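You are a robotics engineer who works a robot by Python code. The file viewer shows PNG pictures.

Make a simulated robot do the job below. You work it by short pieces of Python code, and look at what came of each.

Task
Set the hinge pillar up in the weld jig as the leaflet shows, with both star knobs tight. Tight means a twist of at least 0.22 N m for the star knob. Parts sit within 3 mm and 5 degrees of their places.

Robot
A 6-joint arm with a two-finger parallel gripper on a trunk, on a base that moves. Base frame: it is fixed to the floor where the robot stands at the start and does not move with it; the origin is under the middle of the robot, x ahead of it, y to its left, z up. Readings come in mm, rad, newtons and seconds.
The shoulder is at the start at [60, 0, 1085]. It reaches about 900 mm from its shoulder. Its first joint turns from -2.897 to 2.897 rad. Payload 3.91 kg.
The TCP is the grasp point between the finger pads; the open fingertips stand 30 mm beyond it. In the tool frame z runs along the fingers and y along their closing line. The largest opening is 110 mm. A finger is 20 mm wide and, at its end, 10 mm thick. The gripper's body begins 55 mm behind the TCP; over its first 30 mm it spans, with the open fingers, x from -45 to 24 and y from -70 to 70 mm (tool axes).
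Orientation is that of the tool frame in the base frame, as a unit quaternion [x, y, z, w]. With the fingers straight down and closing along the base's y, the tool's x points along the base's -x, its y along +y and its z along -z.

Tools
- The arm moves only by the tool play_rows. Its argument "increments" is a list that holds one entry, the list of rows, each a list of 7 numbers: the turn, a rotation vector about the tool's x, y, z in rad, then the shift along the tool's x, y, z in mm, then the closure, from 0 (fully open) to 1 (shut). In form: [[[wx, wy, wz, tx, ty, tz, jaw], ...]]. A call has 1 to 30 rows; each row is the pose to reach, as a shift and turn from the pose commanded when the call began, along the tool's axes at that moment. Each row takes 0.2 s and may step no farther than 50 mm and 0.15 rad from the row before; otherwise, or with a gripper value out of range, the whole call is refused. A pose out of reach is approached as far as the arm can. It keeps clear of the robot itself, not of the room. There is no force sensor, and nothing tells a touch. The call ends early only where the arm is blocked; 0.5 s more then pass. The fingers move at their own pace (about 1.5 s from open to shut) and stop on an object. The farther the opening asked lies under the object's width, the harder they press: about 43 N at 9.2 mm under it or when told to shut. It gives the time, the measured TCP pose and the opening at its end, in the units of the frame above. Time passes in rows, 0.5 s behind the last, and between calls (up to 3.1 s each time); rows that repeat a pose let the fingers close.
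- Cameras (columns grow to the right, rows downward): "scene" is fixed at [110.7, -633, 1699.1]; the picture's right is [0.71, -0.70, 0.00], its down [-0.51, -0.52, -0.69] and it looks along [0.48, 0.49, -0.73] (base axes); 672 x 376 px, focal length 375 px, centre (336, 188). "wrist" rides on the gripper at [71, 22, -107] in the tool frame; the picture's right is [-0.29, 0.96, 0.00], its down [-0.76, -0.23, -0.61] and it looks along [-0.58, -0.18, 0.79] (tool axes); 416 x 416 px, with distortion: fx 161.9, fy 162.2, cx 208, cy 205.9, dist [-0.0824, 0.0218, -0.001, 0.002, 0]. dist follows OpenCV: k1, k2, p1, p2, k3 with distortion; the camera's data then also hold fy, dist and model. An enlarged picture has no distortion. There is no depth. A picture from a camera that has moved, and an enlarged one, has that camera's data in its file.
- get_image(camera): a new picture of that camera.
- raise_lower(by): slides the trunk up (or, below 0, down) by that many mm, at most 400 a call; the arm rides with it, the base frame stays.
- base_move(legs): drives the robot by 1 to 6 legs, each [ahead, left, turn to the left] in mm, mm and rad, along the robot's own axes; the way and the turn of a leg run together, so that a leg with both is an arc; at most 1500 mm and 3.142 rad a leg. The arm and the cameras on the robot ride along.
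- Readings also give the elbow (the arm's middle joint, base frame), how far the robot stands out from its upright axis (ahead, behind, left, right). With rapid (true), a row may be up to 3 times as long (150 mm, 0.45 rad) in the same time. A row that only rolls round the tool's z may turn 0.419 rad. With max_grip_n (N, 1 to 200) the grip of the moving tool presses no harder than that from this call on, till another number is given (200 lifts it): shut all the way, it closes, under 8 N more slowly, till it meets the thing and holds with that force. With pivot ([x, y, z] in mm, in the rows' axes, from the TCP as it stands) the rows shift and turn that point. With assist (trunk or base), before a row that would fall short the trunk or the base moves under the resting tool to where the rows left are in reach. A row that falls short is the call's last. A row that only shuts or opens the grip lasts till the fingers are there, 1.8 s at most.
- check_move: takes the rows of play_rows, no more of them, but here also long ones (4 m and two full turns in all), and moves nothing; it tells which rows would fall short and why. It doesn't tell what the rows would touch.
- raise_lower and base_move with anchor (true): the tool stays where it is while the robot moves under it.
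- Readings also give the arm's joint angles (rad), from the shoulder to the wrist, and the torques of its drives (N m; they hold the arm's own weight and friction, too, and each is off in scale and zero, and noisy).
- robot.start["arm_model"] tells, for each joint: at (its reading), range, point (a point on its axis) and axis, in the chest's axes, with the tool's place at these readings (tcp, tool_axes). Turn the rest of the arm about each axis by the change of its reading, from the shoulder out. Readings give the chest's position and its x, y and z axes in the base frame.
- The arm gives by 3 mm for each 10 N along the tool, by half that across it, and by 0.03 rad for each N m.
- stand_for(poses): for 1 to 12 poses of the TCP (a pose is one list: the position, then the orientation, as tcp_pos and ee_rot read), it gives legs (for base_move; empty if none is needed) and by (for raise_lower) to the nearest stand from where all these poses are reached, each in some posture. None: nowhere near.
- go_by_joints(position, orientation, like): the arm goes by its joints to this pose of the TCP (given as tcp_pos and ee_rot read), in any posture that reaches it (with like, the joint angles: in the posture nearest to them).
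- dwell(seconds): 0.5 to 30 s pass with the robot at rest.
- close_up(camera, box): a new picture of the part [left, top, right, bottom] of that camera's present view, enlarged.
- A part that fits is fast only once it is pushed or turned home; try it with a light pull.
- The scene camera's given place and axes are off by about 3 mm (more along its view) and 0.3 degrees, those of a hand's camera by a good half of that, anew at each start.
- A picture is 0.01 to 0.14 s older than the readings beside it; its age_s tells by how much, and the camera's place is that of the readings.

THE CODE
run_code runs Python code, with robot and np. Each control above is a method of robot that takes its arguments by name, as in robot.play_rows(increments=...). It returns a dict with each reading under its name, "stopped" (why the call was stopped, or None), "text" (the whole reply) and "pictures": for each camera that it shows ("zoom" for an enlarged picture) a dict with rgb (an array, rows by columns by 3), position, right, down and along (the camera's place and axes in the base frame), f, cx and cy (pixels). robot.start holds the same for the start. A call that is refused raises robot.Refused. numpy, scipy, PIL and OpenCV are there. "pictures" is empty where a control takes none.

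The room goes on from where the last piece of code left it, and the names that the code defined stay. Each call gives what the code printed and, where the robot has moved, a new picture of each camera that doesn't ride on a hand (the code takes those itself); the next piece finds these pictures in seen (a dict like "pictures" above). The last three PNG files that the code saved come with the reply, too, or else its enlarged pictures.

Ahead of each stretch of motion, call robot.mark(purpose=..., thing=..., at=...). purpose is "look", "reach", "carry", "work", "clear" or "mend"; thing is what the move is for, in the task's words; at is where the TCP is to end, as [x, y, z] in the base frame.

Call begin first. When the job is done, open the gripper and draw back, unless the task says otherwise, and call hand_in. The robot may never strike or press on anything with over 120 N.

Request:
begin()

```text
The code runs in /workdir/runs/start0.
t: 0.0
tcp_pos: [283.2, 160.7, 1171.3]
ee_rot: [0.0, 1.0, -0.001, -0.001]
finger_gap: 109.9
joint angles: [-0.621, -0.07, 0.0, 1.761, 0.0, 1.45, 0.621]
joint torques: [0.14, -5.11, 0.25, -6.58, -0.1, 0.01, 0.01]
elbow: [14.8, -31.4, 1444.0]
trunk travel left (down, up): [-525.0, 65.0]
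robot x, y, heading: [2.4, -3.3, -0.001]
stands out: [337.0, 296.0, 296.0, 296.0]
chest position: [-0.7, 0.5, 1084.4]
chest axes: [[1.0, 0.0, 0.0], [0.0, 1.0, -0.0006], [0.0, 0.0006, 1.0]]
at 0 s; pictures: scene
```

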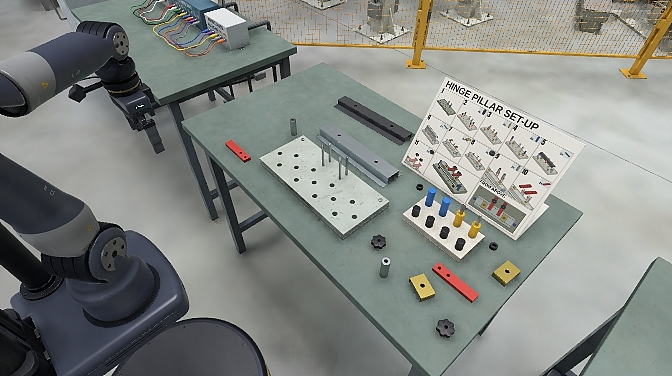

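```python
print(robot.start.keys())
print({k:v for k,v in robot.start.items() if k not in('pictures','text')})
from PIL import Image
def save(p,name):
    Image.fromarray(np.asarray(p['rgb']).astype(np.uint8)).save(name)
r=robot.close_up(camera='scene',box=[395,70,595,245])
print(r['text']); z=r['pictures']['zoom']; print({k:v for k,v in z.items() if k!='rgb'}, z['rgb'].shape)
save(z,'leaf.png')
r=robot.get_image(camera='wrist'); w=r['pictures']['wrist']; save(w,'w.png');print({k:v for k,v in w.items() if k!='rgb'})
```

```text
dict_keys(['stopped', 'text', 't', 'tcp_pos', 'ee_rot', 'finger_gap', 'joint angles', 'joint torques', 'elbow', 'trunk travel left (down, up)', 'robot x, y, heading', 'stands out', 'chest position', 'chest axes', 'pictures', 'arm_model'])
{'stopped': None, 't': 0.0, 'tcp_pos': [283.2, 160.7, 1171.3], 'ee_rot': [0.0, 1.0, -0.001, -0.001], 'finger_gap': 109.9, 'joint angles': [-0.621, -0.07, 0.0, 1.761, 0.0, 1.45, 0.621], 'joint torques': [0.14, -5.11, 0.25, -6.58, -0.1, 0.01, 0.01], 'elbow': [14.8, -31.4, 1444.0], 'trunk travel left (down, up)': [-525.0, 65.0], 'robot x, y, heading': [2.4, -3.3, -0.001], 'stands out': [337.0, 296.0, 296.0, 296.0], 'chest position': [-0.7, 0.5, 1084.4], 'chest axes': [[1.0, 0.0, 0.0], [0.0, 1.0, -0.0006], [0.0, 0.0006, 1.0]], 'arm_model': {'at': [-0.62064, -0.06999, 0.0, 1.76156, 0.0, 1.45002, 0.62064], 'range': [[-2.86234, 2.86234], [-1.46608, 2.05949], [0.0, 0.0], [0.03491, 2.6529], [-2.86234, 2.86234], [-2.00713, 2.00713], [-3.00197, 3.00197]], 'point': [[60.0, -0.6, -165.5], [60.0, -0.7, 0.2], [53.8, -5.2, 109.1], [15.0, -33.1, 361.1], [98.9, 26.9, 318.4], [283.4, 158.8, 291.0], [283.4, 158.9, 221.0]], 'axis': [[0.0, 0.0006, -1.0], [-0.5816, 0.8135, 0.0005], [0.0, 0.0, 0.0], [-0.5816, 0.8135, 0.0005], [0.8075,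 0.5774, -0.1202], [-0.5816, 0.8135, 0.0005], [0.0, 0.0006, -1.0]], 'slides': [False, False, False, False, False, False, False], 'tcp': [283.4, 158.9, 86.0], 'tool_axes': [[-1.0, 0.0, 0.0], [0.0, 1.0, 0.0006], [0.0, 0.0006, -1.0]]}}
2.15 times; it has an f, cx and cy of its own
{'position': array([ 110.7, -633. , 1699.1]), 'right': array([ 0.7115, -0.7027,  0.    ]), 'down': array([-0.5097, -0.5161, -0.6884]), 'along': array([ 0.4837,  0.4898, -0.7253]), 'f': 805.6, 'cx': -5.6, 'cy': 253.5, 'age_s': 0.017} (376, 672, 3)
{'position': array([ 212.6,  183.6, 1278.5]), 'right': array([ 2.899e-01,  9.571e-01, -1.000e-04]), 'down': array([ 0.7599, -0.2301,  0.6079]), 'along': array([ 0.5818, -0.1763, -0.7941]), 'f': 161.9, 'cx': 208.0, 'cy': 205.9, 'fy': 162.2, 'dist': array([-0.0824,  0.0218, -0.001 ,  0.002 ,  0.    ]), 'model': 'radial', 'age_s': 0.025}
at 0 s; pictures: leaf.png, w.png
```

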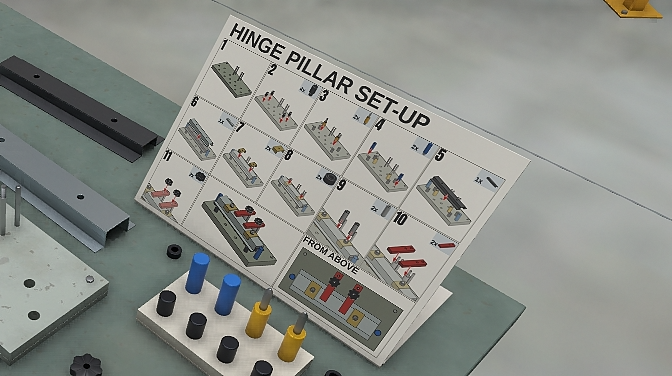

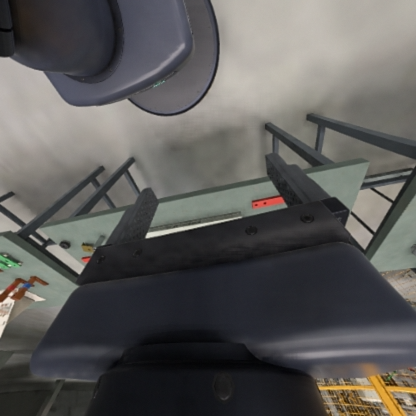

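```python
import cv2
def zoom(cx,cy,k=6,cam='scene',name=None):
    if cam=='scene': w,h=672/k,376/k
    else: w=h=416/k
    r=robot.close_up(camera=cam,box=[cx-w/2,cy-h/2,cx+w/2,cy+h/2])
    z=r['pictures']['zoom']
    if name: save(z,name)
    return z
def Rm(p): return np.array([p['right'],p['down'],p['along']])
def proj(p,X):
    X=np.atleast_2d(np.array(X,float))
    c=(X-p['position'])@Rm(p).T
    x=c[:,0]/c[:,2];y=c[:,1]/c[:,2]
    if 'dist' in p and p['dist'] is not None:
        k1,k2,p1,p2,k3=p['dist'];r2=x*x+y*y;s=1+k1*r2+k2*r2*r2+k3*r2**3
        x,y=x*s+2*p1*x*y+p2*(r2+2*x*x),y*s+p1*(r2+2*y*y)+2*p2*x*y
    return np.stack([x*p['f']+p['cx'],y*p.get('fy',p['f'])+p['cy']],1)
def ray(p,u,v):
    x=(u-p['cx'])/p['f'];y=(v-p['cy'])/p.get('fy',p['f'])
    if 'dist' in p and p['dist'] is not None:
        K=np.array([[p['f'],0,p['cx']],[0,p['fy'],p['cy']],[0,0,1]])
        x,y=cv2.undistortPointsIter(np.array([[[u,v]]],float),K,np.array(p['dist'],float),None,None,(3,100,1e-9))[0,0]
    d=np.array([x,y,1])@Rm(p); return d/np.linalg.norm(d)
def hit(p,u,v,z):
    d=ray(p,u,v);o=np.array(p['position']);return o+d*(z-o[2])/d[2]
a=zoom(462,115,name='a.png');b=zoom(535,150,name='b.png');c=zoom(452,165,name='c.png')
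for q in (a,b,c): print(q['f'],q['cx'],q['cy'],q['rgb'].shape)
```

```text
2249.7 -420.0 626.0 (376, 672, 3)
2249.7 -858.0 416.0 (376, 672, 3)
2249.7 -360.0 326.0 (376, 672, 3)
at 0 s; pictures: a.png, b.png, c.png
```

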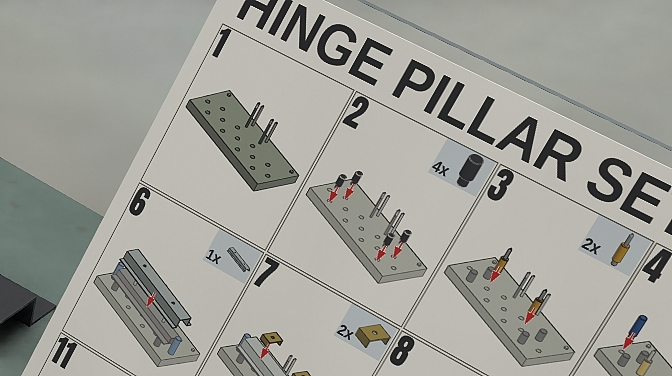

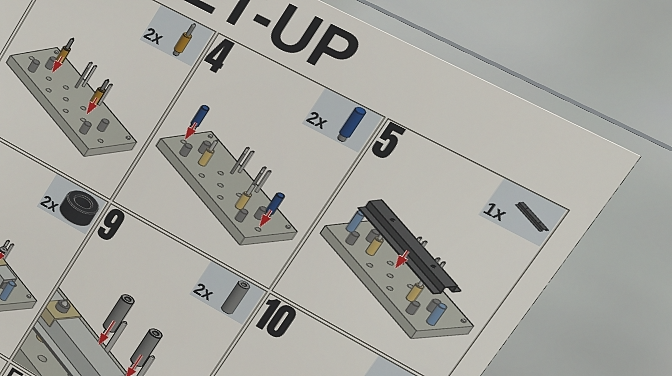

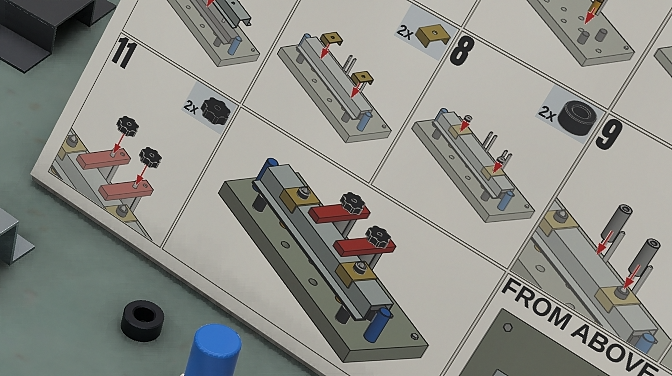

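```python
def mosaic(box,cam='scene',k=6):
    l,t,r_,b=box
    W,H=int((r_-l)*k),int((b-t)*k)
    out=np.zeros((H,W,3),np.uint8)
    w,h=672/k,376/k
    xs=np.arange(l,r_,w-4); ys=np.arange(t,b,h-4.66667)
    base=None
    for y in ys:
        for x in xs:
            x=min(x,672-w);y2=min(y,376-h)
            z=robot.close_up(camera=cam,box=[float(x),float(y2),float(x+w),float(y2+h)])['pictures']['zoom']
            F=2249.7
            cx=(336-l)*k; cy=(188-t)*k
            M=np.array([[F/z['f'],0,cx-z['cx']*F/z['f']],[0,F/z['f'],cy-z['cy']*F/z['f']]])
            im=cv2.warpAffine(z['rgb'],M,(W,H)); m=cv2.warpAffine(np.full(z['rgb'].shape[:2],255,np.uint8),M,(W,H))
            out[m==255]=im[m==255]
            base=z
    p=dict(base);p.update(rgb=out,f=F,cx=cx,cy=cy)
    return p
ML=mosaic([395,68,595,246])
save(ML,'ml.png')
```

```text
at 0 s; pictures: ml.png
```

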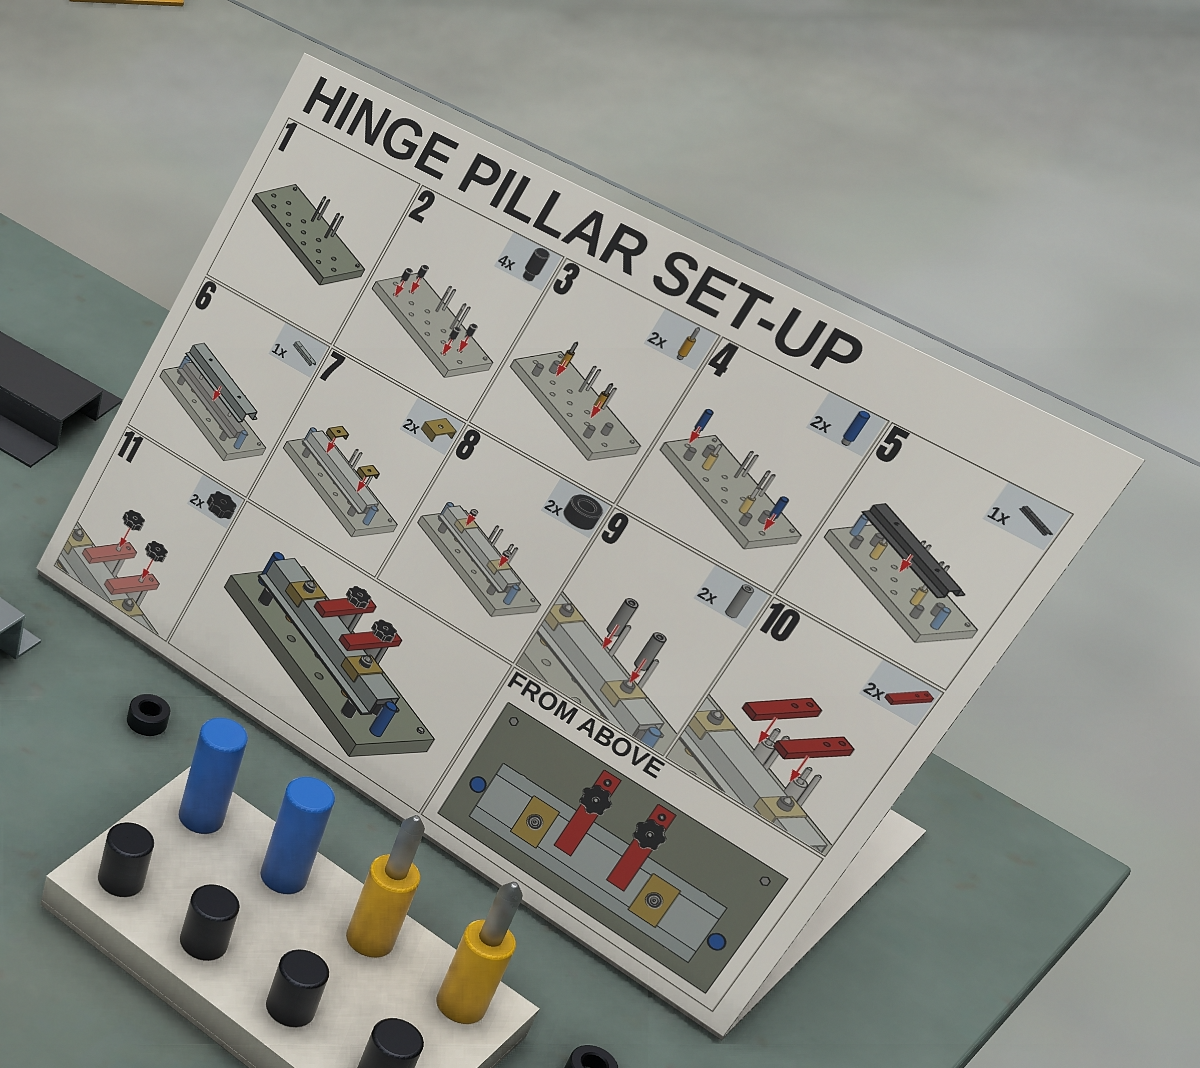

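```python
src=np.float32([[304,53],[1144,460],[724,1036],[37,570]])
Wd,Hd=2100,1500
Hm=cv2.getPerspectiveTransform(src,np.float32([[0,0],[Wd,0],[Wd,Hd],[0,Hd]]))
LF=cv2.warpPerspective(ML['rgb'],Hm,(Wd,Hd),flags=cv2.INTER_CUBIC)
Image.fromarray(LF).resize((1400,1000)).save('a.png')
Image.fromarray(LF[180:620,40:1260]).resize((1830,660),Image.LANCZOS).save('b.png')
Image.fromarray(LF[1000:1480,440:2080]).save('c.png')
```

```text
at 0 s; pictures: a.png, b.png, c.png
```

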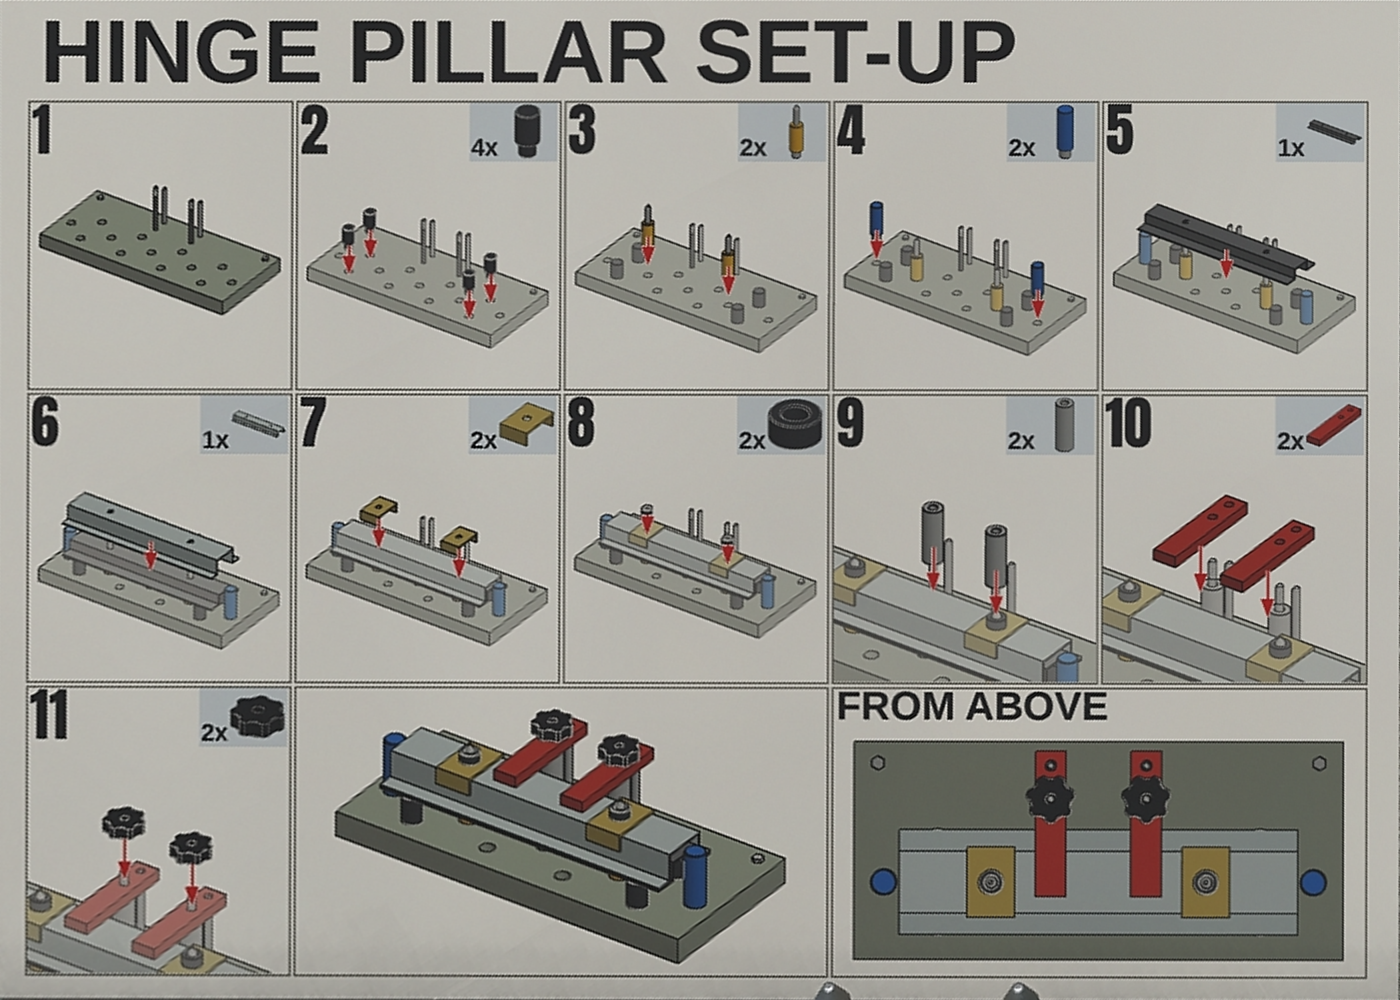

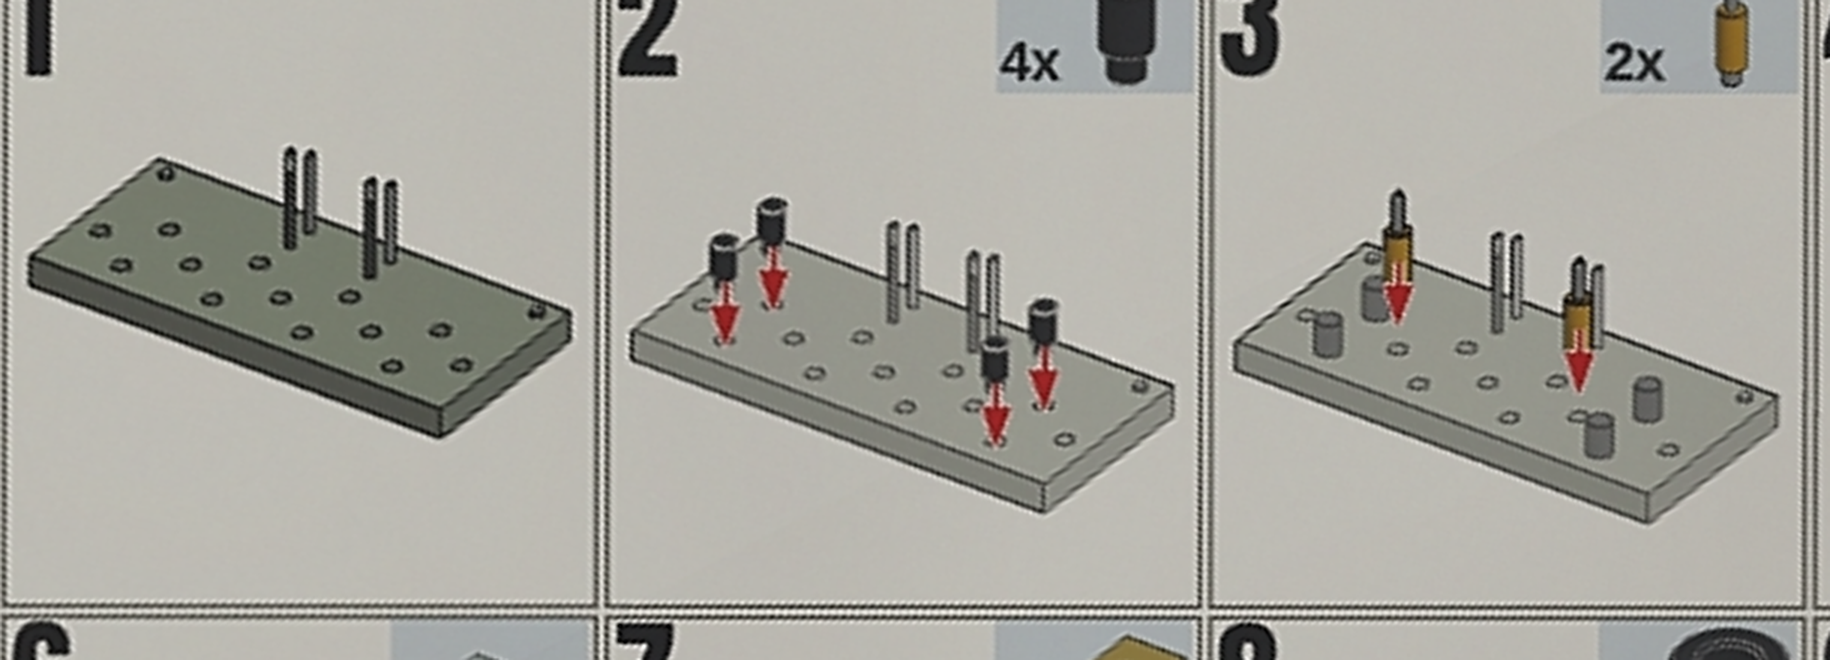

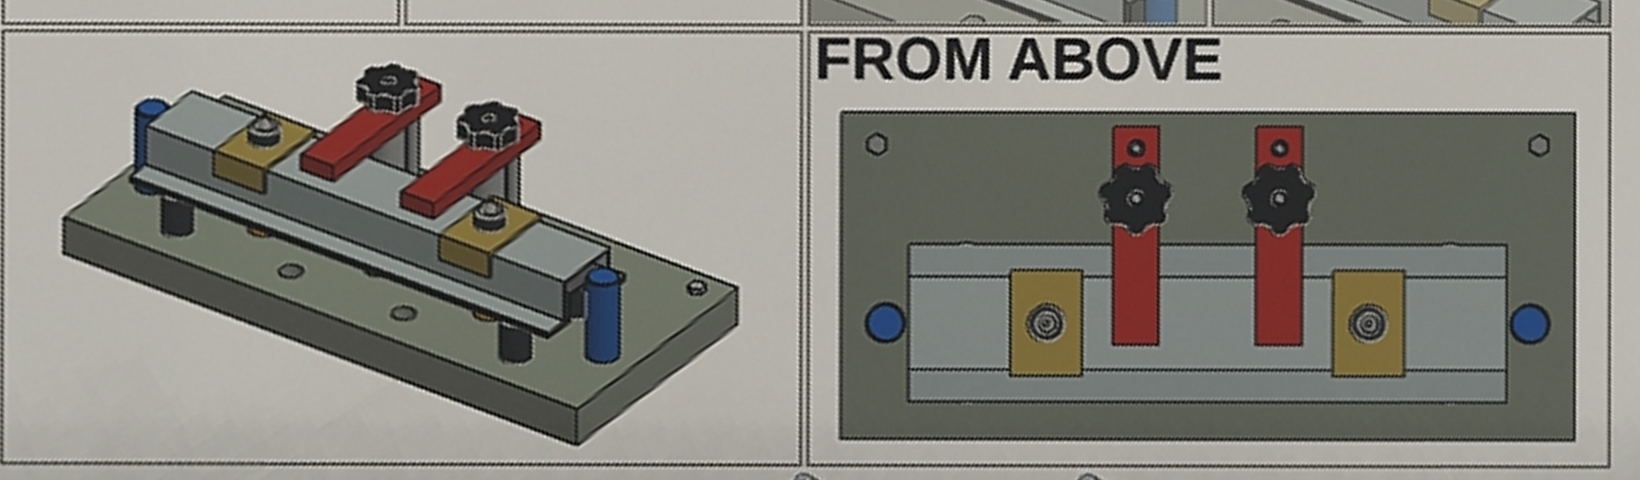

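```python
MT=mosaic([215,85,535,350])
Image.fromarray(MT['rgb'][:1000,:1300]).save('a.png')
Image.fromarray(MT['rgb'][550:,800:]).save('b.png')
```

```text
at 0 s; pictures: a.png, b.png
```

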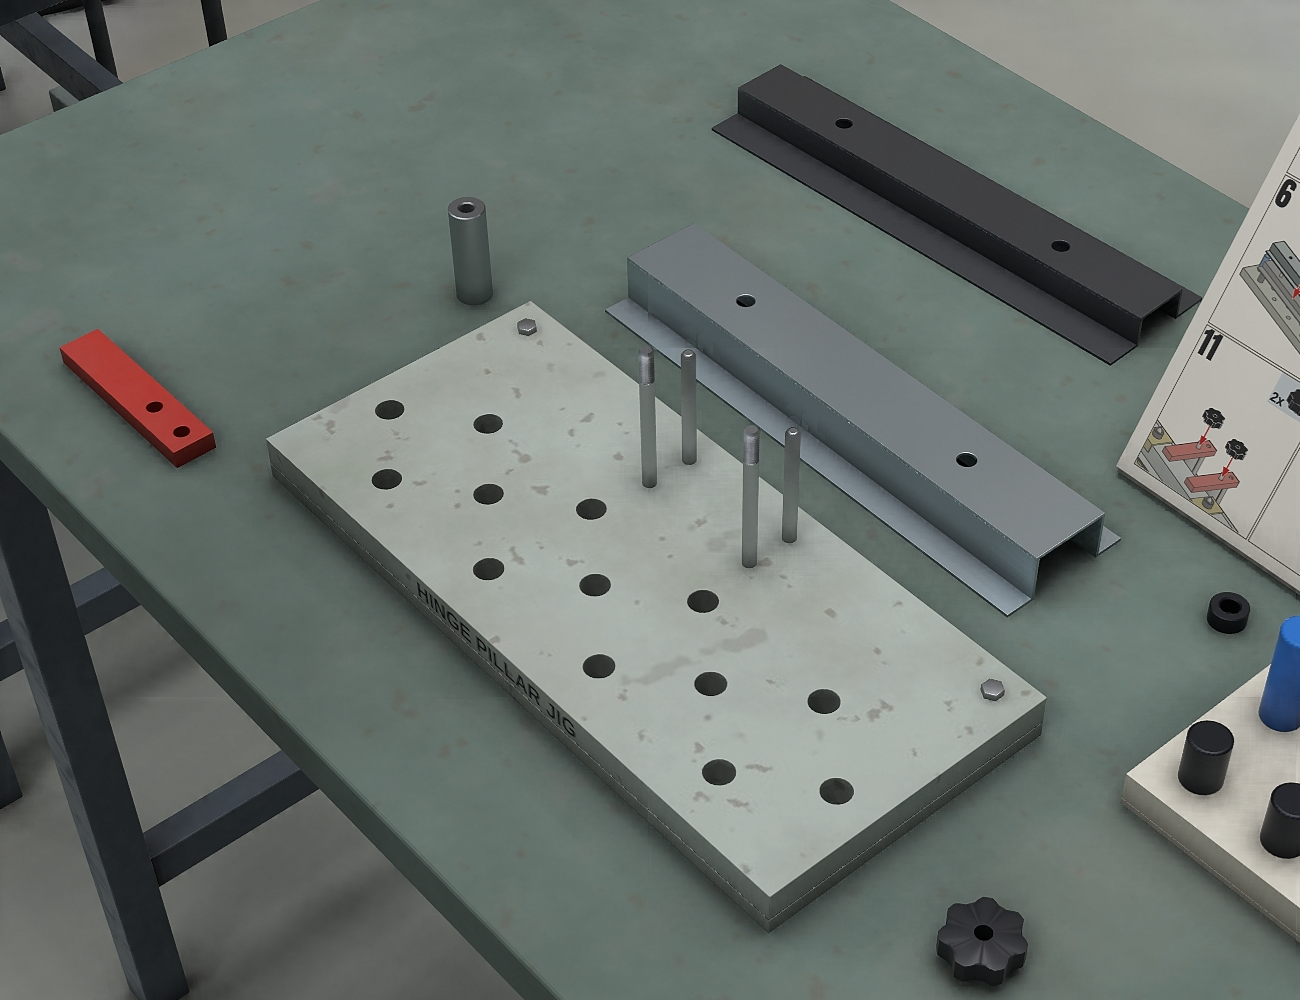

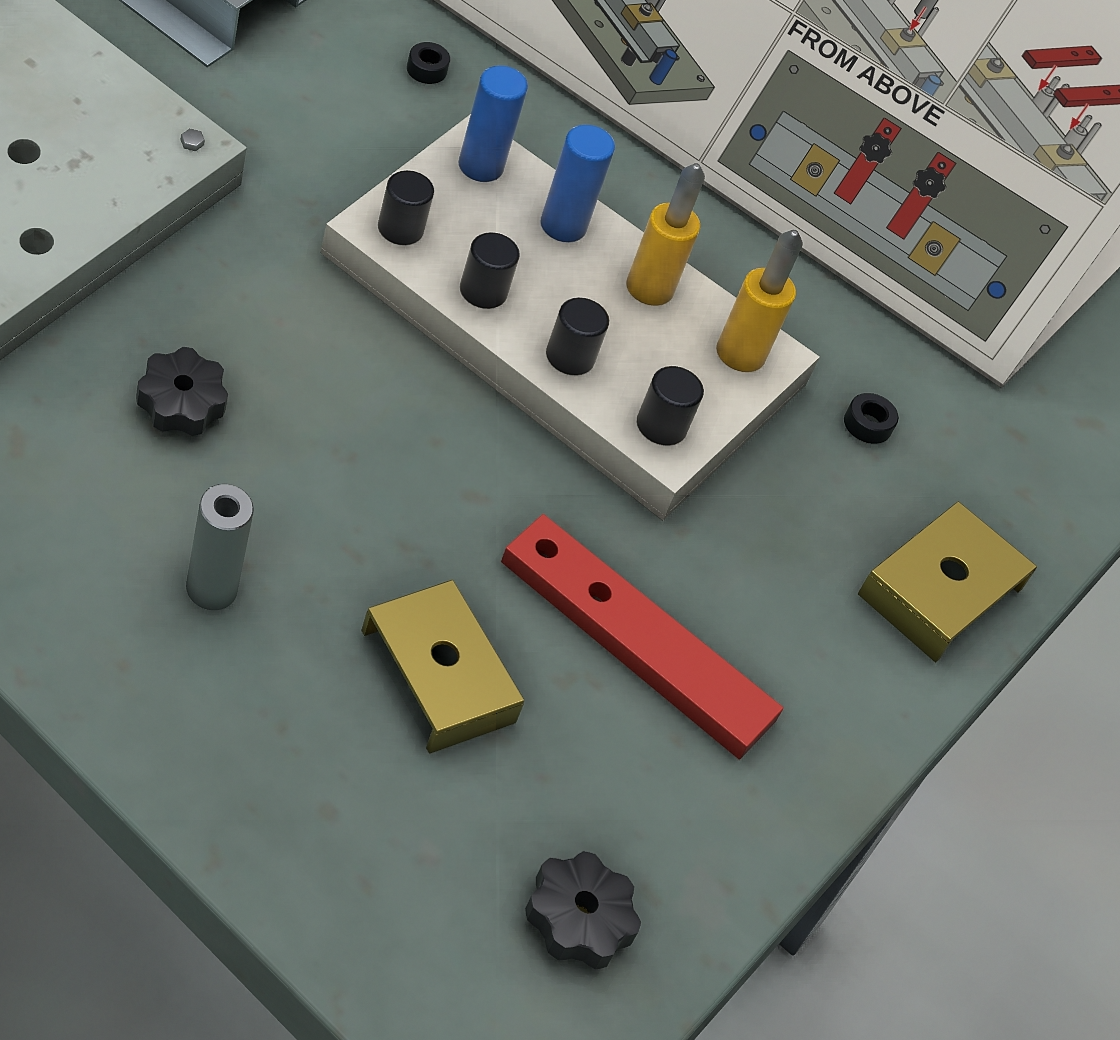

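```python
z1=zoom(268,203,k=6,cam='wrist',name='a.png'); print({k:v for k,v in z1.items() if k!='rgb'},z1['rgb'].shape)
z2=zoom(195,222,k=3.5,cam='wrist',name='b.png')
z3=zoom(140,110,k=4,cam='scene',name='c.png')
```

```text
{'position': array([ 212.6,  183.6, 1278.5]), 'right': array([ 2.899e-01,  9.571e-01, -1.000e-04]), 'down': array([ 0.7599, -0.2301,  0.6079]), 'along': array([ 0.5818, -0.1763, -0.7941]), 'f': 936.0, 'cx': -146.4, 'cy': 224.5, 'age_s': 0.025} (416, 416, 3)
at 0 s; pictures: a.png, b.png, c.png
```

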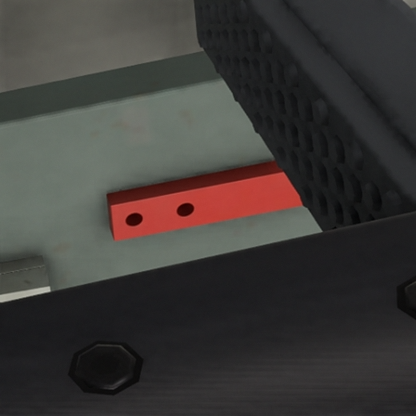

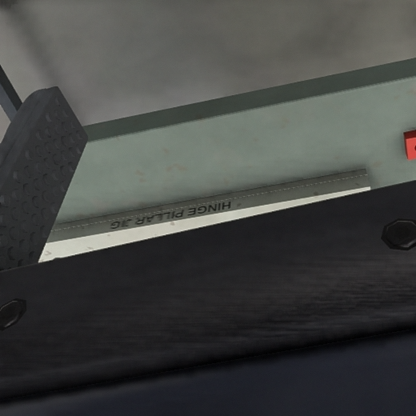

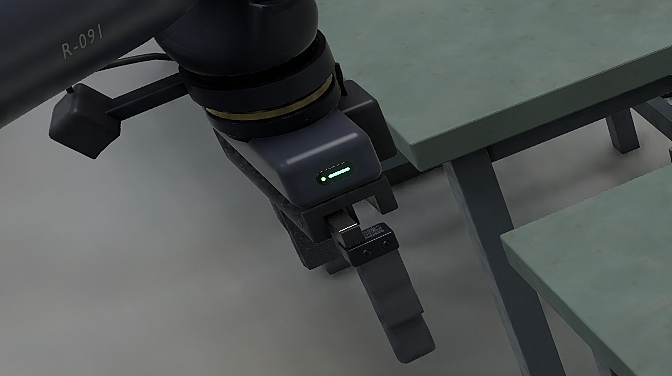

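```python
def tri(obs):
    A=np.zeros((3,3));b=np.zeros(3)
    for p,u,v in obs:
        d=ray(p,u,v);M=np.eye(3)-np.outer(d,d);A+=M;b+=M@p['position']
    X=np.linalg.solve(A,b)
    res=[np.linalg.norm(np.cross(X-p['position'],ray(p,u,v))) for p,u,v in obs]
    return X,np.round(res,2)
np.set_printoptions(precision=2,suppress=True,linewidth=150)
print(tri([(z1,134,219),(MT,181,431.5)]))
print(tri([(z1,185,210),(MT,154,407)]))
print(tri([(z2,370,187),(MT,266,441)]))
def ortho(p,z,x0,x1,y0,y1,s=2):
    # picture: right = -y, up = +x
    H=int((x1-x0)*s);W=int((y1-y0)*s)
    jj,ii=np.meshgrid(np.arange(W),np.arange(H))
    X=np.stack([x1-ii/s,y1-jj/s,np.full(ii.shape,float(z))],-1).reshape(-1,3)
    uv=proj(p,X).reshape(H,W,2).astype(np.float32)
    return cv2.remap(np.asarray(p['rgb']),uv[...,0],uv[...,1],cv2.INTER_CUBIC)
```

```text
(array([550.96, 240.37, 869.95]), array([1.43, 1.43]))
(array([551.96, 267.3 , 870.71]), array([1.59, 1.59]))
(array([572.53, 187.62, 884.12]), array([2.25, 2.25]))
at 0 s; pictures: none, as the robot has not moved
```

```python
O=ortho(MT,885,450,1100,-560,420,s=1.6); Image.fromarray(O).save('a.png')
hp=[(389,409),(488,423),(386,479),(488,493),(591,509),(488,568),(595,584),(703,601),(598,665),(710,683),(824,701),(718,772),(836,790)]
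for h in hp: print(h,hit(MT,*h,885))
for h in [(266,441),(531,301),(1046,699),(770,896)]: print('corner',hit(MT,*h,885))
for h in [(650,484),(689,461),(750,563),(790,538)]: print('stud',hit(MT,*h,885))
```

```text
(389, 409) [633.21 158.53 885.  ]
(488, 423) [664.26 111.68 885.  ]
(386, 479) [596.78 115.66 885.  ]
(488, 493) [628.21  69.44 885.  ]
(591, 509) [658.61  22.3  885.  ]
(488, 568) [592.    27.01 885.  ]
(595, 584) [623.11 -19.75 885.  ]
(703, 601) [653.67 -66.73 885.  ]
(598, 665) [586.79 -61.79 885.  ]
(710, 683) [ 617.51 -108.74  885.  ]
(824, 701) [ 648.47 -155.68  885.  ]
(718, 772) [ 581.06 -151.37  885.  ]
(836, 790) [ 612.51 -197.68  885.  ]
corner [569.61 184.68 885.  ]
corner [750.59 174.79 885.  ]
corner [ 725.6  -230.05  885.  ]
corner [ 547.33 -218.82  885.  ]
stud [693.68  14.52 885.  ]
stud [720.82  12.95 885.  ]
stud [689.56 -64.29 885.  ]
stud [717.15 -65.93 885.  ]
at 0 s; pictures: a.png
```

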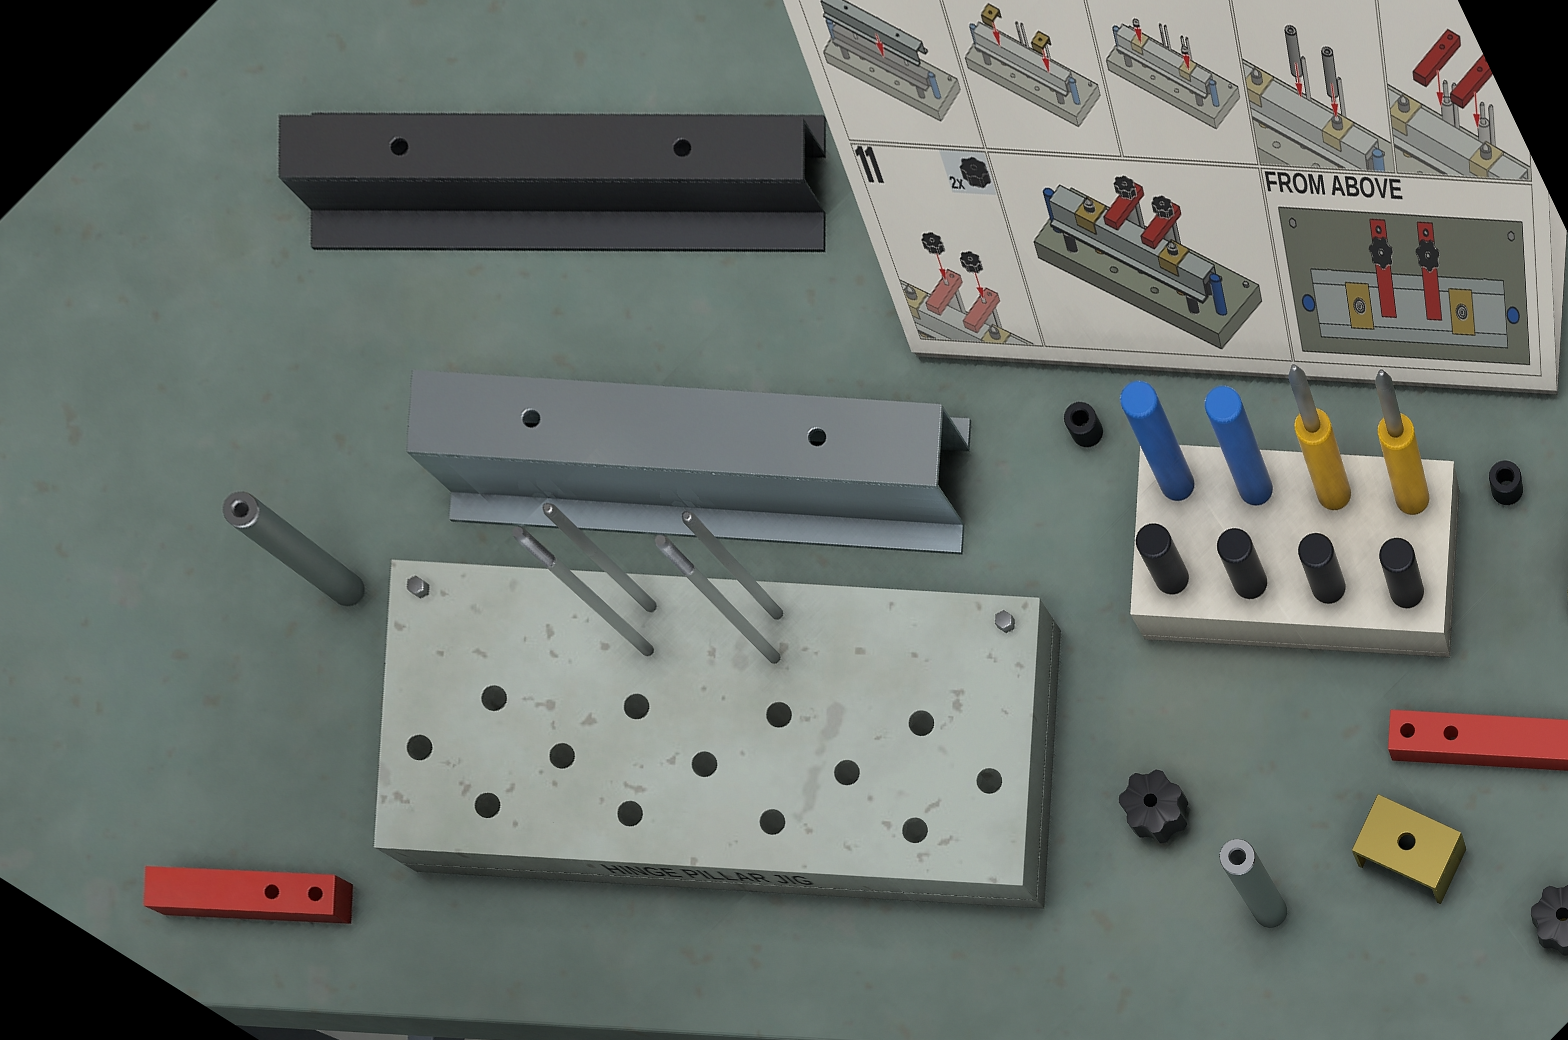

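```python
S0=robot.get_image(camera='scene')['pictures']['scene']
za=zoom(150,280,k=2,name='a.png')
W0=robot.get_image(camera='wrist')['pictures']['wrist']
zb=robot.close_up(camera='wrist',box=[0,0,260,260])['pictures']['zoom'];Image.fromarray(zb['rgb']).resize((832,832),Image.LANCZOS).save('b.png')
zc=robot.close_up(camera='wrist',box=[230,80,416,266])['pictures']['zoom'];Image.fromarray(zc['rgb']).resize((832,832),Image.LANCZOS).save('c.png')
for h in [(183,122),(324,63),(583,212),(437,376),(413,365)]: print(h,hit(S0,*h,860))
for h in [(241,252)]: print('leg',hit(S0,*h,0))
```

```text
Traceback (most recent call last):
  File "code9", line 2, in <module>
    za=zoom(150,280,k=2,name='a.png')
  File "code2", line 5, in zoom
    r=robot.close_up(camera=cam,box=[cx-w/2,cy-h/2,cx+w/2,cy+h/2])
Refused: -18.0 is not a number from 0 to 672
at 0 s; pictures: none, as the robot has not moved
```

```python
za=zoom(169,280,k=2,name='a.png')
W0=robot.get_image(camera='wrist')['pictures']['wrist']
zb=robot.close_up(camera='wrist',box=[0,0,260,260])['pictures']['zoom'];Image.fromarray(zb['rgb']).resize((832,832),Image.LANCZOS).save('b.png')
zc=robot.close_up(camera='wrist',box=[230,80,416,266])['pictures']['zoom'];Image.fromarray(zc['rgb']).resize((832,832),Image.LANCZOS).save('c.png')
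for h in [(183,122),(324,63),(583,212),(437,376),(413,365)]: print(h,hit(S0,*h,860))
for h in [(241,252)]: print('leg',hit(S0,*h,0))
```

```text
(183, 122) [503.92 571.65 860.  ]
(324, 63) [1178.26  525.08  860.  ]
(583, 212) [1113.79 -639.63  860.  ]
(437, 376) [ 439.78 -600.23  860.  ]
(413, 365) [ 421.67 -551.57  860.  ]
leg [547.1  535.78   0.  ]
at 0 s; pictures: a.png, b.png, c.png
```

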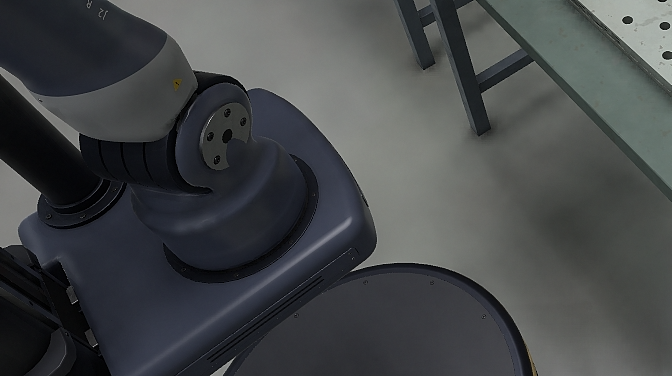

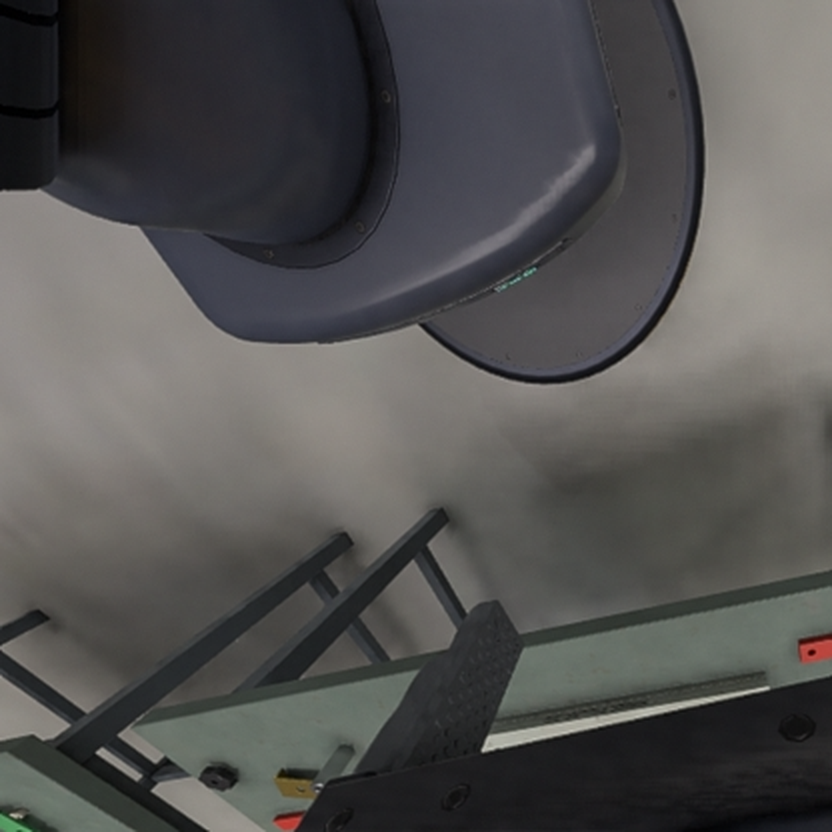

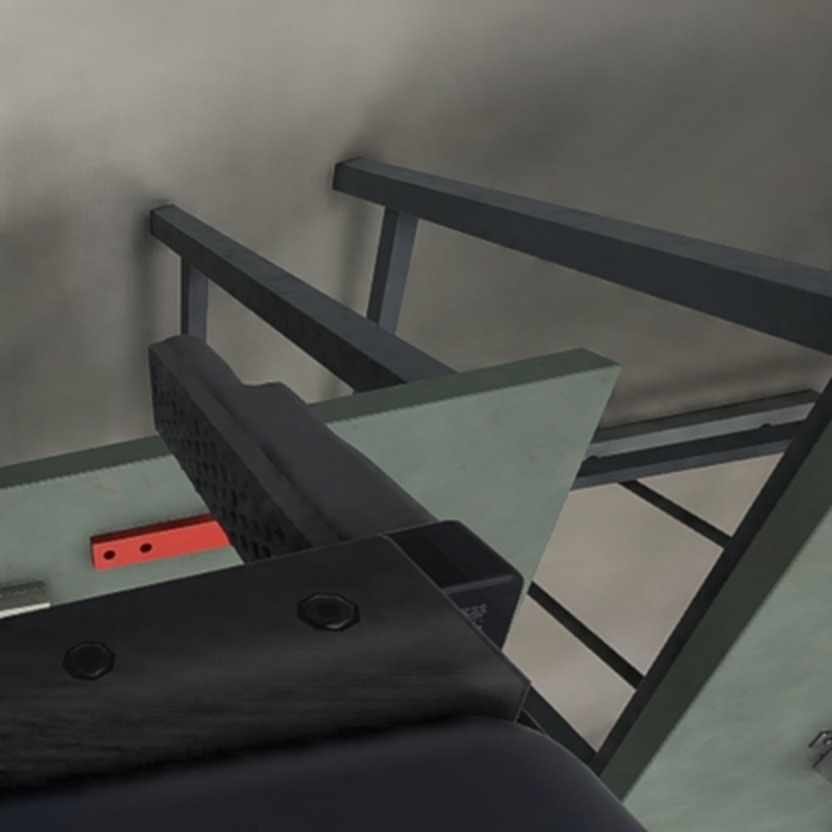

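```python
for z in (919,900,880):
    print(z,[hit(za,*h,z) for h in [(268,90),(320,140),(368,215)]],[hit(zb,*h,z) for h in [(235,337),(420,300),(605,170)]])
print('led',tri([(za,363,197),(zb,517,279)]))
# parts
def T(u,v): return (u+800,v+550)
pts={'ring1':(T(429,56),870),'ring2':(T(873,411),870),'knob1':(T(184,382),875),'knob2':(T(586,902),875),'sleeveR top':(T(227,507),925),'sleeveR bot':(T(212,588),858),
'brass1':(T(445,653),875),'brass2':(T(954,568),875),'strapR h1':(T(546,548),868),'strapR h2':(T(600,592),868),
'sleeveL bot':((474,292),858),'blk h1':((844,123),888),'blk h2':((1060,246),888),'gry h1':((745,300),892),'gry h2':((967,459),892),
'b0':(T(402,224),880),'b1':(T(484,286),880),'b2':(T(572,352),880),'b3':(T(663,421),880),'u0':(T(483,161),880),'u1':(T(565,220),880),'y0':(T(650,283),880),'y1':(T(741,348),880)}
for k,(uv,z) in pts.items(): print(k,hit(MT,*uv,z))
dn=[0,1,0,0]
P=[[1003,80,900]+dn,[770,-600,880]+dn,[520,-560,880]+dn,[550,290,880]+dn,[590,-60,920]+dn]
print(robot.stand_for(poses=P)['text'])
```

```text
919 [array([153.22, 150.07, 919.  ]), array([165.01,  31.5 , 919.  ]), array([ 156.33, -100.27,  919.  ])] [array([441.87, -89.89, 919.  ]), array([461.37, 264.34, 919.  ]), array([335.31, 503.22, 919.  ])]
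900 [array([154.25, 169.14, 900.  ]), array([166.33,  47.69, 900.  ]), array([157.44, -87.3 , 900.  ])] [array([ 453.99, -104.34,  900.  ]), array([474.52, 268.6 , 900.  ]), array([341.8 , 520.11, 900.  ])]
880 [array([155.34, 189.22, 880.  ]), array([167.72,  64.73, 880.  ]), array([158.61, -73.64, 880.  ])] [array([ 466.74, -119.56,  880.  ]), array([488.36, 273.09, 880.  ]), array([348.62, 537.89, 880.  ])]
led (array([ 168.09,  -15.09, 1197.  ]), array([211.49, 211.49]))
ring1 [ 852.33 -247.6   870.  ]
ring2 [ 815.21 -517.85  870.  ]
knob1 [ 606.49 -294.71  875.  ]
knob2 [ 533.87 -555.41  875.  ]
sleeveR top [ 542.43 -367.29  925.  ]
sleeveR bot [ 544.69 -365.6   858.  ]
brass1 [ 580.3  -456.68  875.  ]
brass2 [ 763.32 -582.33  875.  ]
strapR h1 [ 654.84 -455.74  868.  ]
strapR h2 [ 653.24 -483.73  868.  ]
sleeveL bot [753.23 231.97 858.  ]
blk h1 [1005.67  167.74  888.  ]
blk h2 [1004.23   -8.48  888.  ]
gry h1 [832.67  82.62 892.  ]
gry h2 [821.54 -95.05 892.  ]
b0 [ 745.29 -309.47  880.  ]
b1 [ 742.38 -358.42  880.  ]
b2 [ 739.66 -408.24  880.  ]
b3 [ 736.65 -457.43  880.  ]
u0 [ 804.86 -312.99  880.  ]
u1 [ 801.96 -362.02  880.  ]
y0 [ 798.17 -411.08  880.  ]
y1 [ 795.51 -460.29  880.  ]
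legs: [[450.0, -150.0, 0.0]]
by: -200.0
at 0 s; pictures: scene
```

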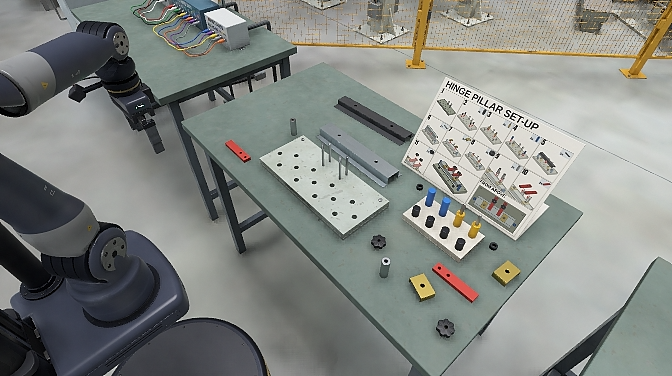

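```python
print('led',tri([(za,363,197),(zb,517/2,279/2)]))
for z in (919,900,880):
    print(z,[hit(zb,h[0]/2,h[1]/2,z) for h in [(235,337),(420,300),(605,170)]])
zd=zoom(150,305,k=4,name='a.png')
ze=robot.close_up(camera='wrist',box=[100,10,210,120])['pictures']['zoom'];Image.fromarray(ze['rgb']).resize((832,832),Image.LANCZOS).save('b.png')
# table edge
print(tri([(zc,620/2,367/2),(S0,182.5,121.8)]))
zf=zoom(200,135,k=6,name='c.png')
```

```text
led (array([170.72,  55.25, 737.05]), array([5.35, 5.35]))
919 [array([155.63, -84.57, 919.  ]), array([173.24,  37.96, 919.  ]), array([153.73, 165.66, 919.  ])]
900 [array([152.62, -98.74, 900.  ]), array([171.16,  30.26, 900.  ]), array([150.62, 164.71, 900.  ])]
880 [array([ 149.45, -113.66,  880.  ]), array([168.97,  22.16, 880.  ]), array([147.35, 163.71, 880.  ])]
(array([504.6 , 577.79, 857.69]), array([0.3, 0.3]))
at 0 s; pictures: a.png, b.png, c.png
```

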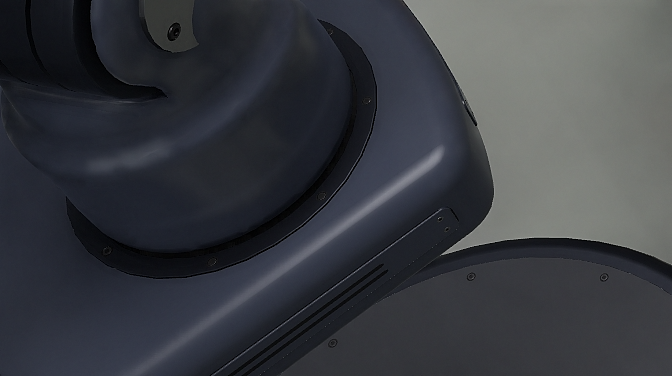

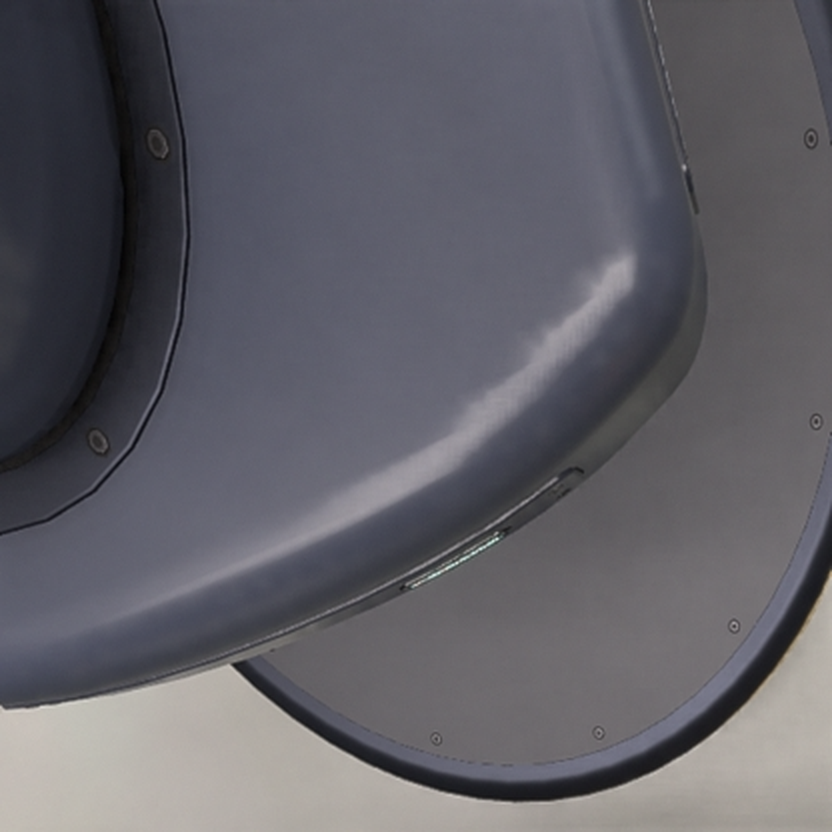

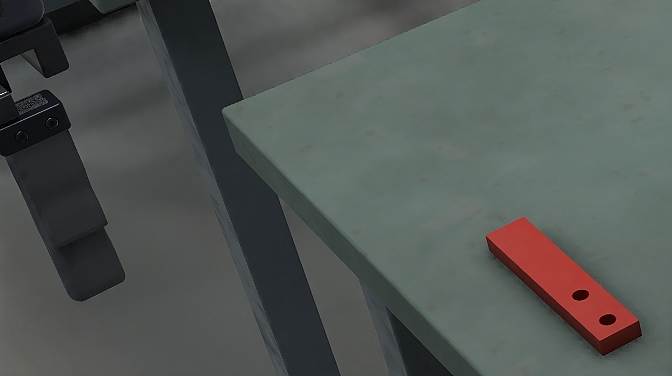

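```python
print([hit(MT,*h,858) for h in [(0,432),(560,1000),T(340,1035)]])
from scipy.spatial.transform import Rotation as Rot
LOG=[]
def pose(r):
    M=np.eye(4);M[:3,:3]=Rot.from_quat(r['ee_rot']).as_matrix();M[:3,3]=r['tcp_pos'];return M
W0['T']=pose(robot.start)
robot.mark(purpose='reach',thing='black rest pin',at=[745,-309,915])
r=robot.base_move(legs=[[272,-15,0]])
print(r['text'])
last=r
W1=robot.get_image(camera='wrist')['pictures']['wrist'];save(W1,'a.png')
```

```text
[array([483.48, 322.43, 858.  ]), array([ 454.91, -179.57,  858.  ]), array([ 436.49, -518.8 ,  858.  ])]
t: 2.2
tcp_pos: [557.2, 144.0, 1170.0]
ee_rot: [0.001, 1.0, -0.002, -0.001]
finger_gap: 109.9
joint angles: [-0.621, -0.07, 0.0, 1.761, 0.0, 1.45, 0.621]
joint torques: [0.14, -4.66, 0.18, -6.49, -0.15, -0.01, -0.01]
elbow: [287.2, -48.8, 1447.2]
trunk travel left (down, up): [-525.0, 65.0]
robot x, y, heading: [277.7, -12.3, -0.003]
stands out: [337.0, 296.0, 296.0, 296.0]
chest position: [273.1, -14.7, 1085.5]
chest axes: [[1.0, -0.0015, -0.0001], [0.0015, 1.0, -0.0006], [0.0001, 0.0006, 1.0]]
at 2 s; pictures: scene, a.png
```

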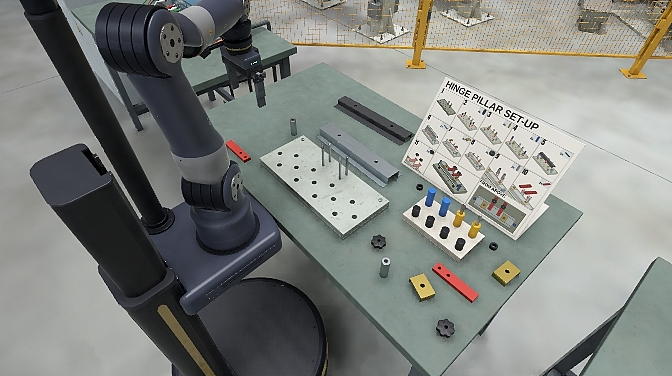

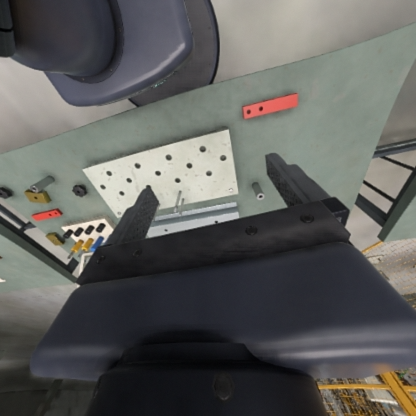

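```python
def wmos(box,F=950.,step=60,size=69):
    l,t,r_,b=box
    tiles=[]
    nx=max(1,int(np.ceil((r_-l-size)/step))+1);ny=max(1,int(np.ceil((b-t-size)/step))+1)
    for y in np.linspace(t,max(t,b-size),ny):
        for x in np.linspace(l,max(l,r_-size),nx):
            tiles.append(robot.close_up(camera='wrist',box=[float(x),float(y),float(x+size),float(y+size)])['pictures']['zoom'])
    lo=np.min([[(0-z['cx'])/z['f'],(0-z['cy'])/z['f']] for z in tiles],0);hi=np.max([[(416-z['cx'])/z['f'],(416-z['cy'])/z['f']] for z in tiles],0)
    W,H=((hi-lo)*F).astype(int);cx,cy=-lo*F
    out=np.zeros((H,W,3),np.uint8)
    for z in tiles:
        s=F/z['f'];M=np.array([[s,0,cx-z['cx']*s],[0,s,cy-z['cy']*s]])
        im=cv2.warpAffine(z['rgb'],M,(W,H),flags=cv2.INTER_CUBIC); m=cv2.warpAffine(np.full(z['rgb'].shape[:2],255,np.uint8),M,(W,H))
        out[m==255]=im[m==255]
    p={k:v for k,v in tiles[0].items() if k!='rgb'};p.update(rgb=out,f=F,cx=cx,cy=cy)
    p['T']=pose(last)
    return p
WM1=wmos([70,85,305,240]);save(WM1,'a.png');print(WM1['rgb'].shape, WM1['position'])
```

```text
(994, 1485, 3) [ 486.4  166.2 1277.8]
at 2 s; pictures: a.png
```

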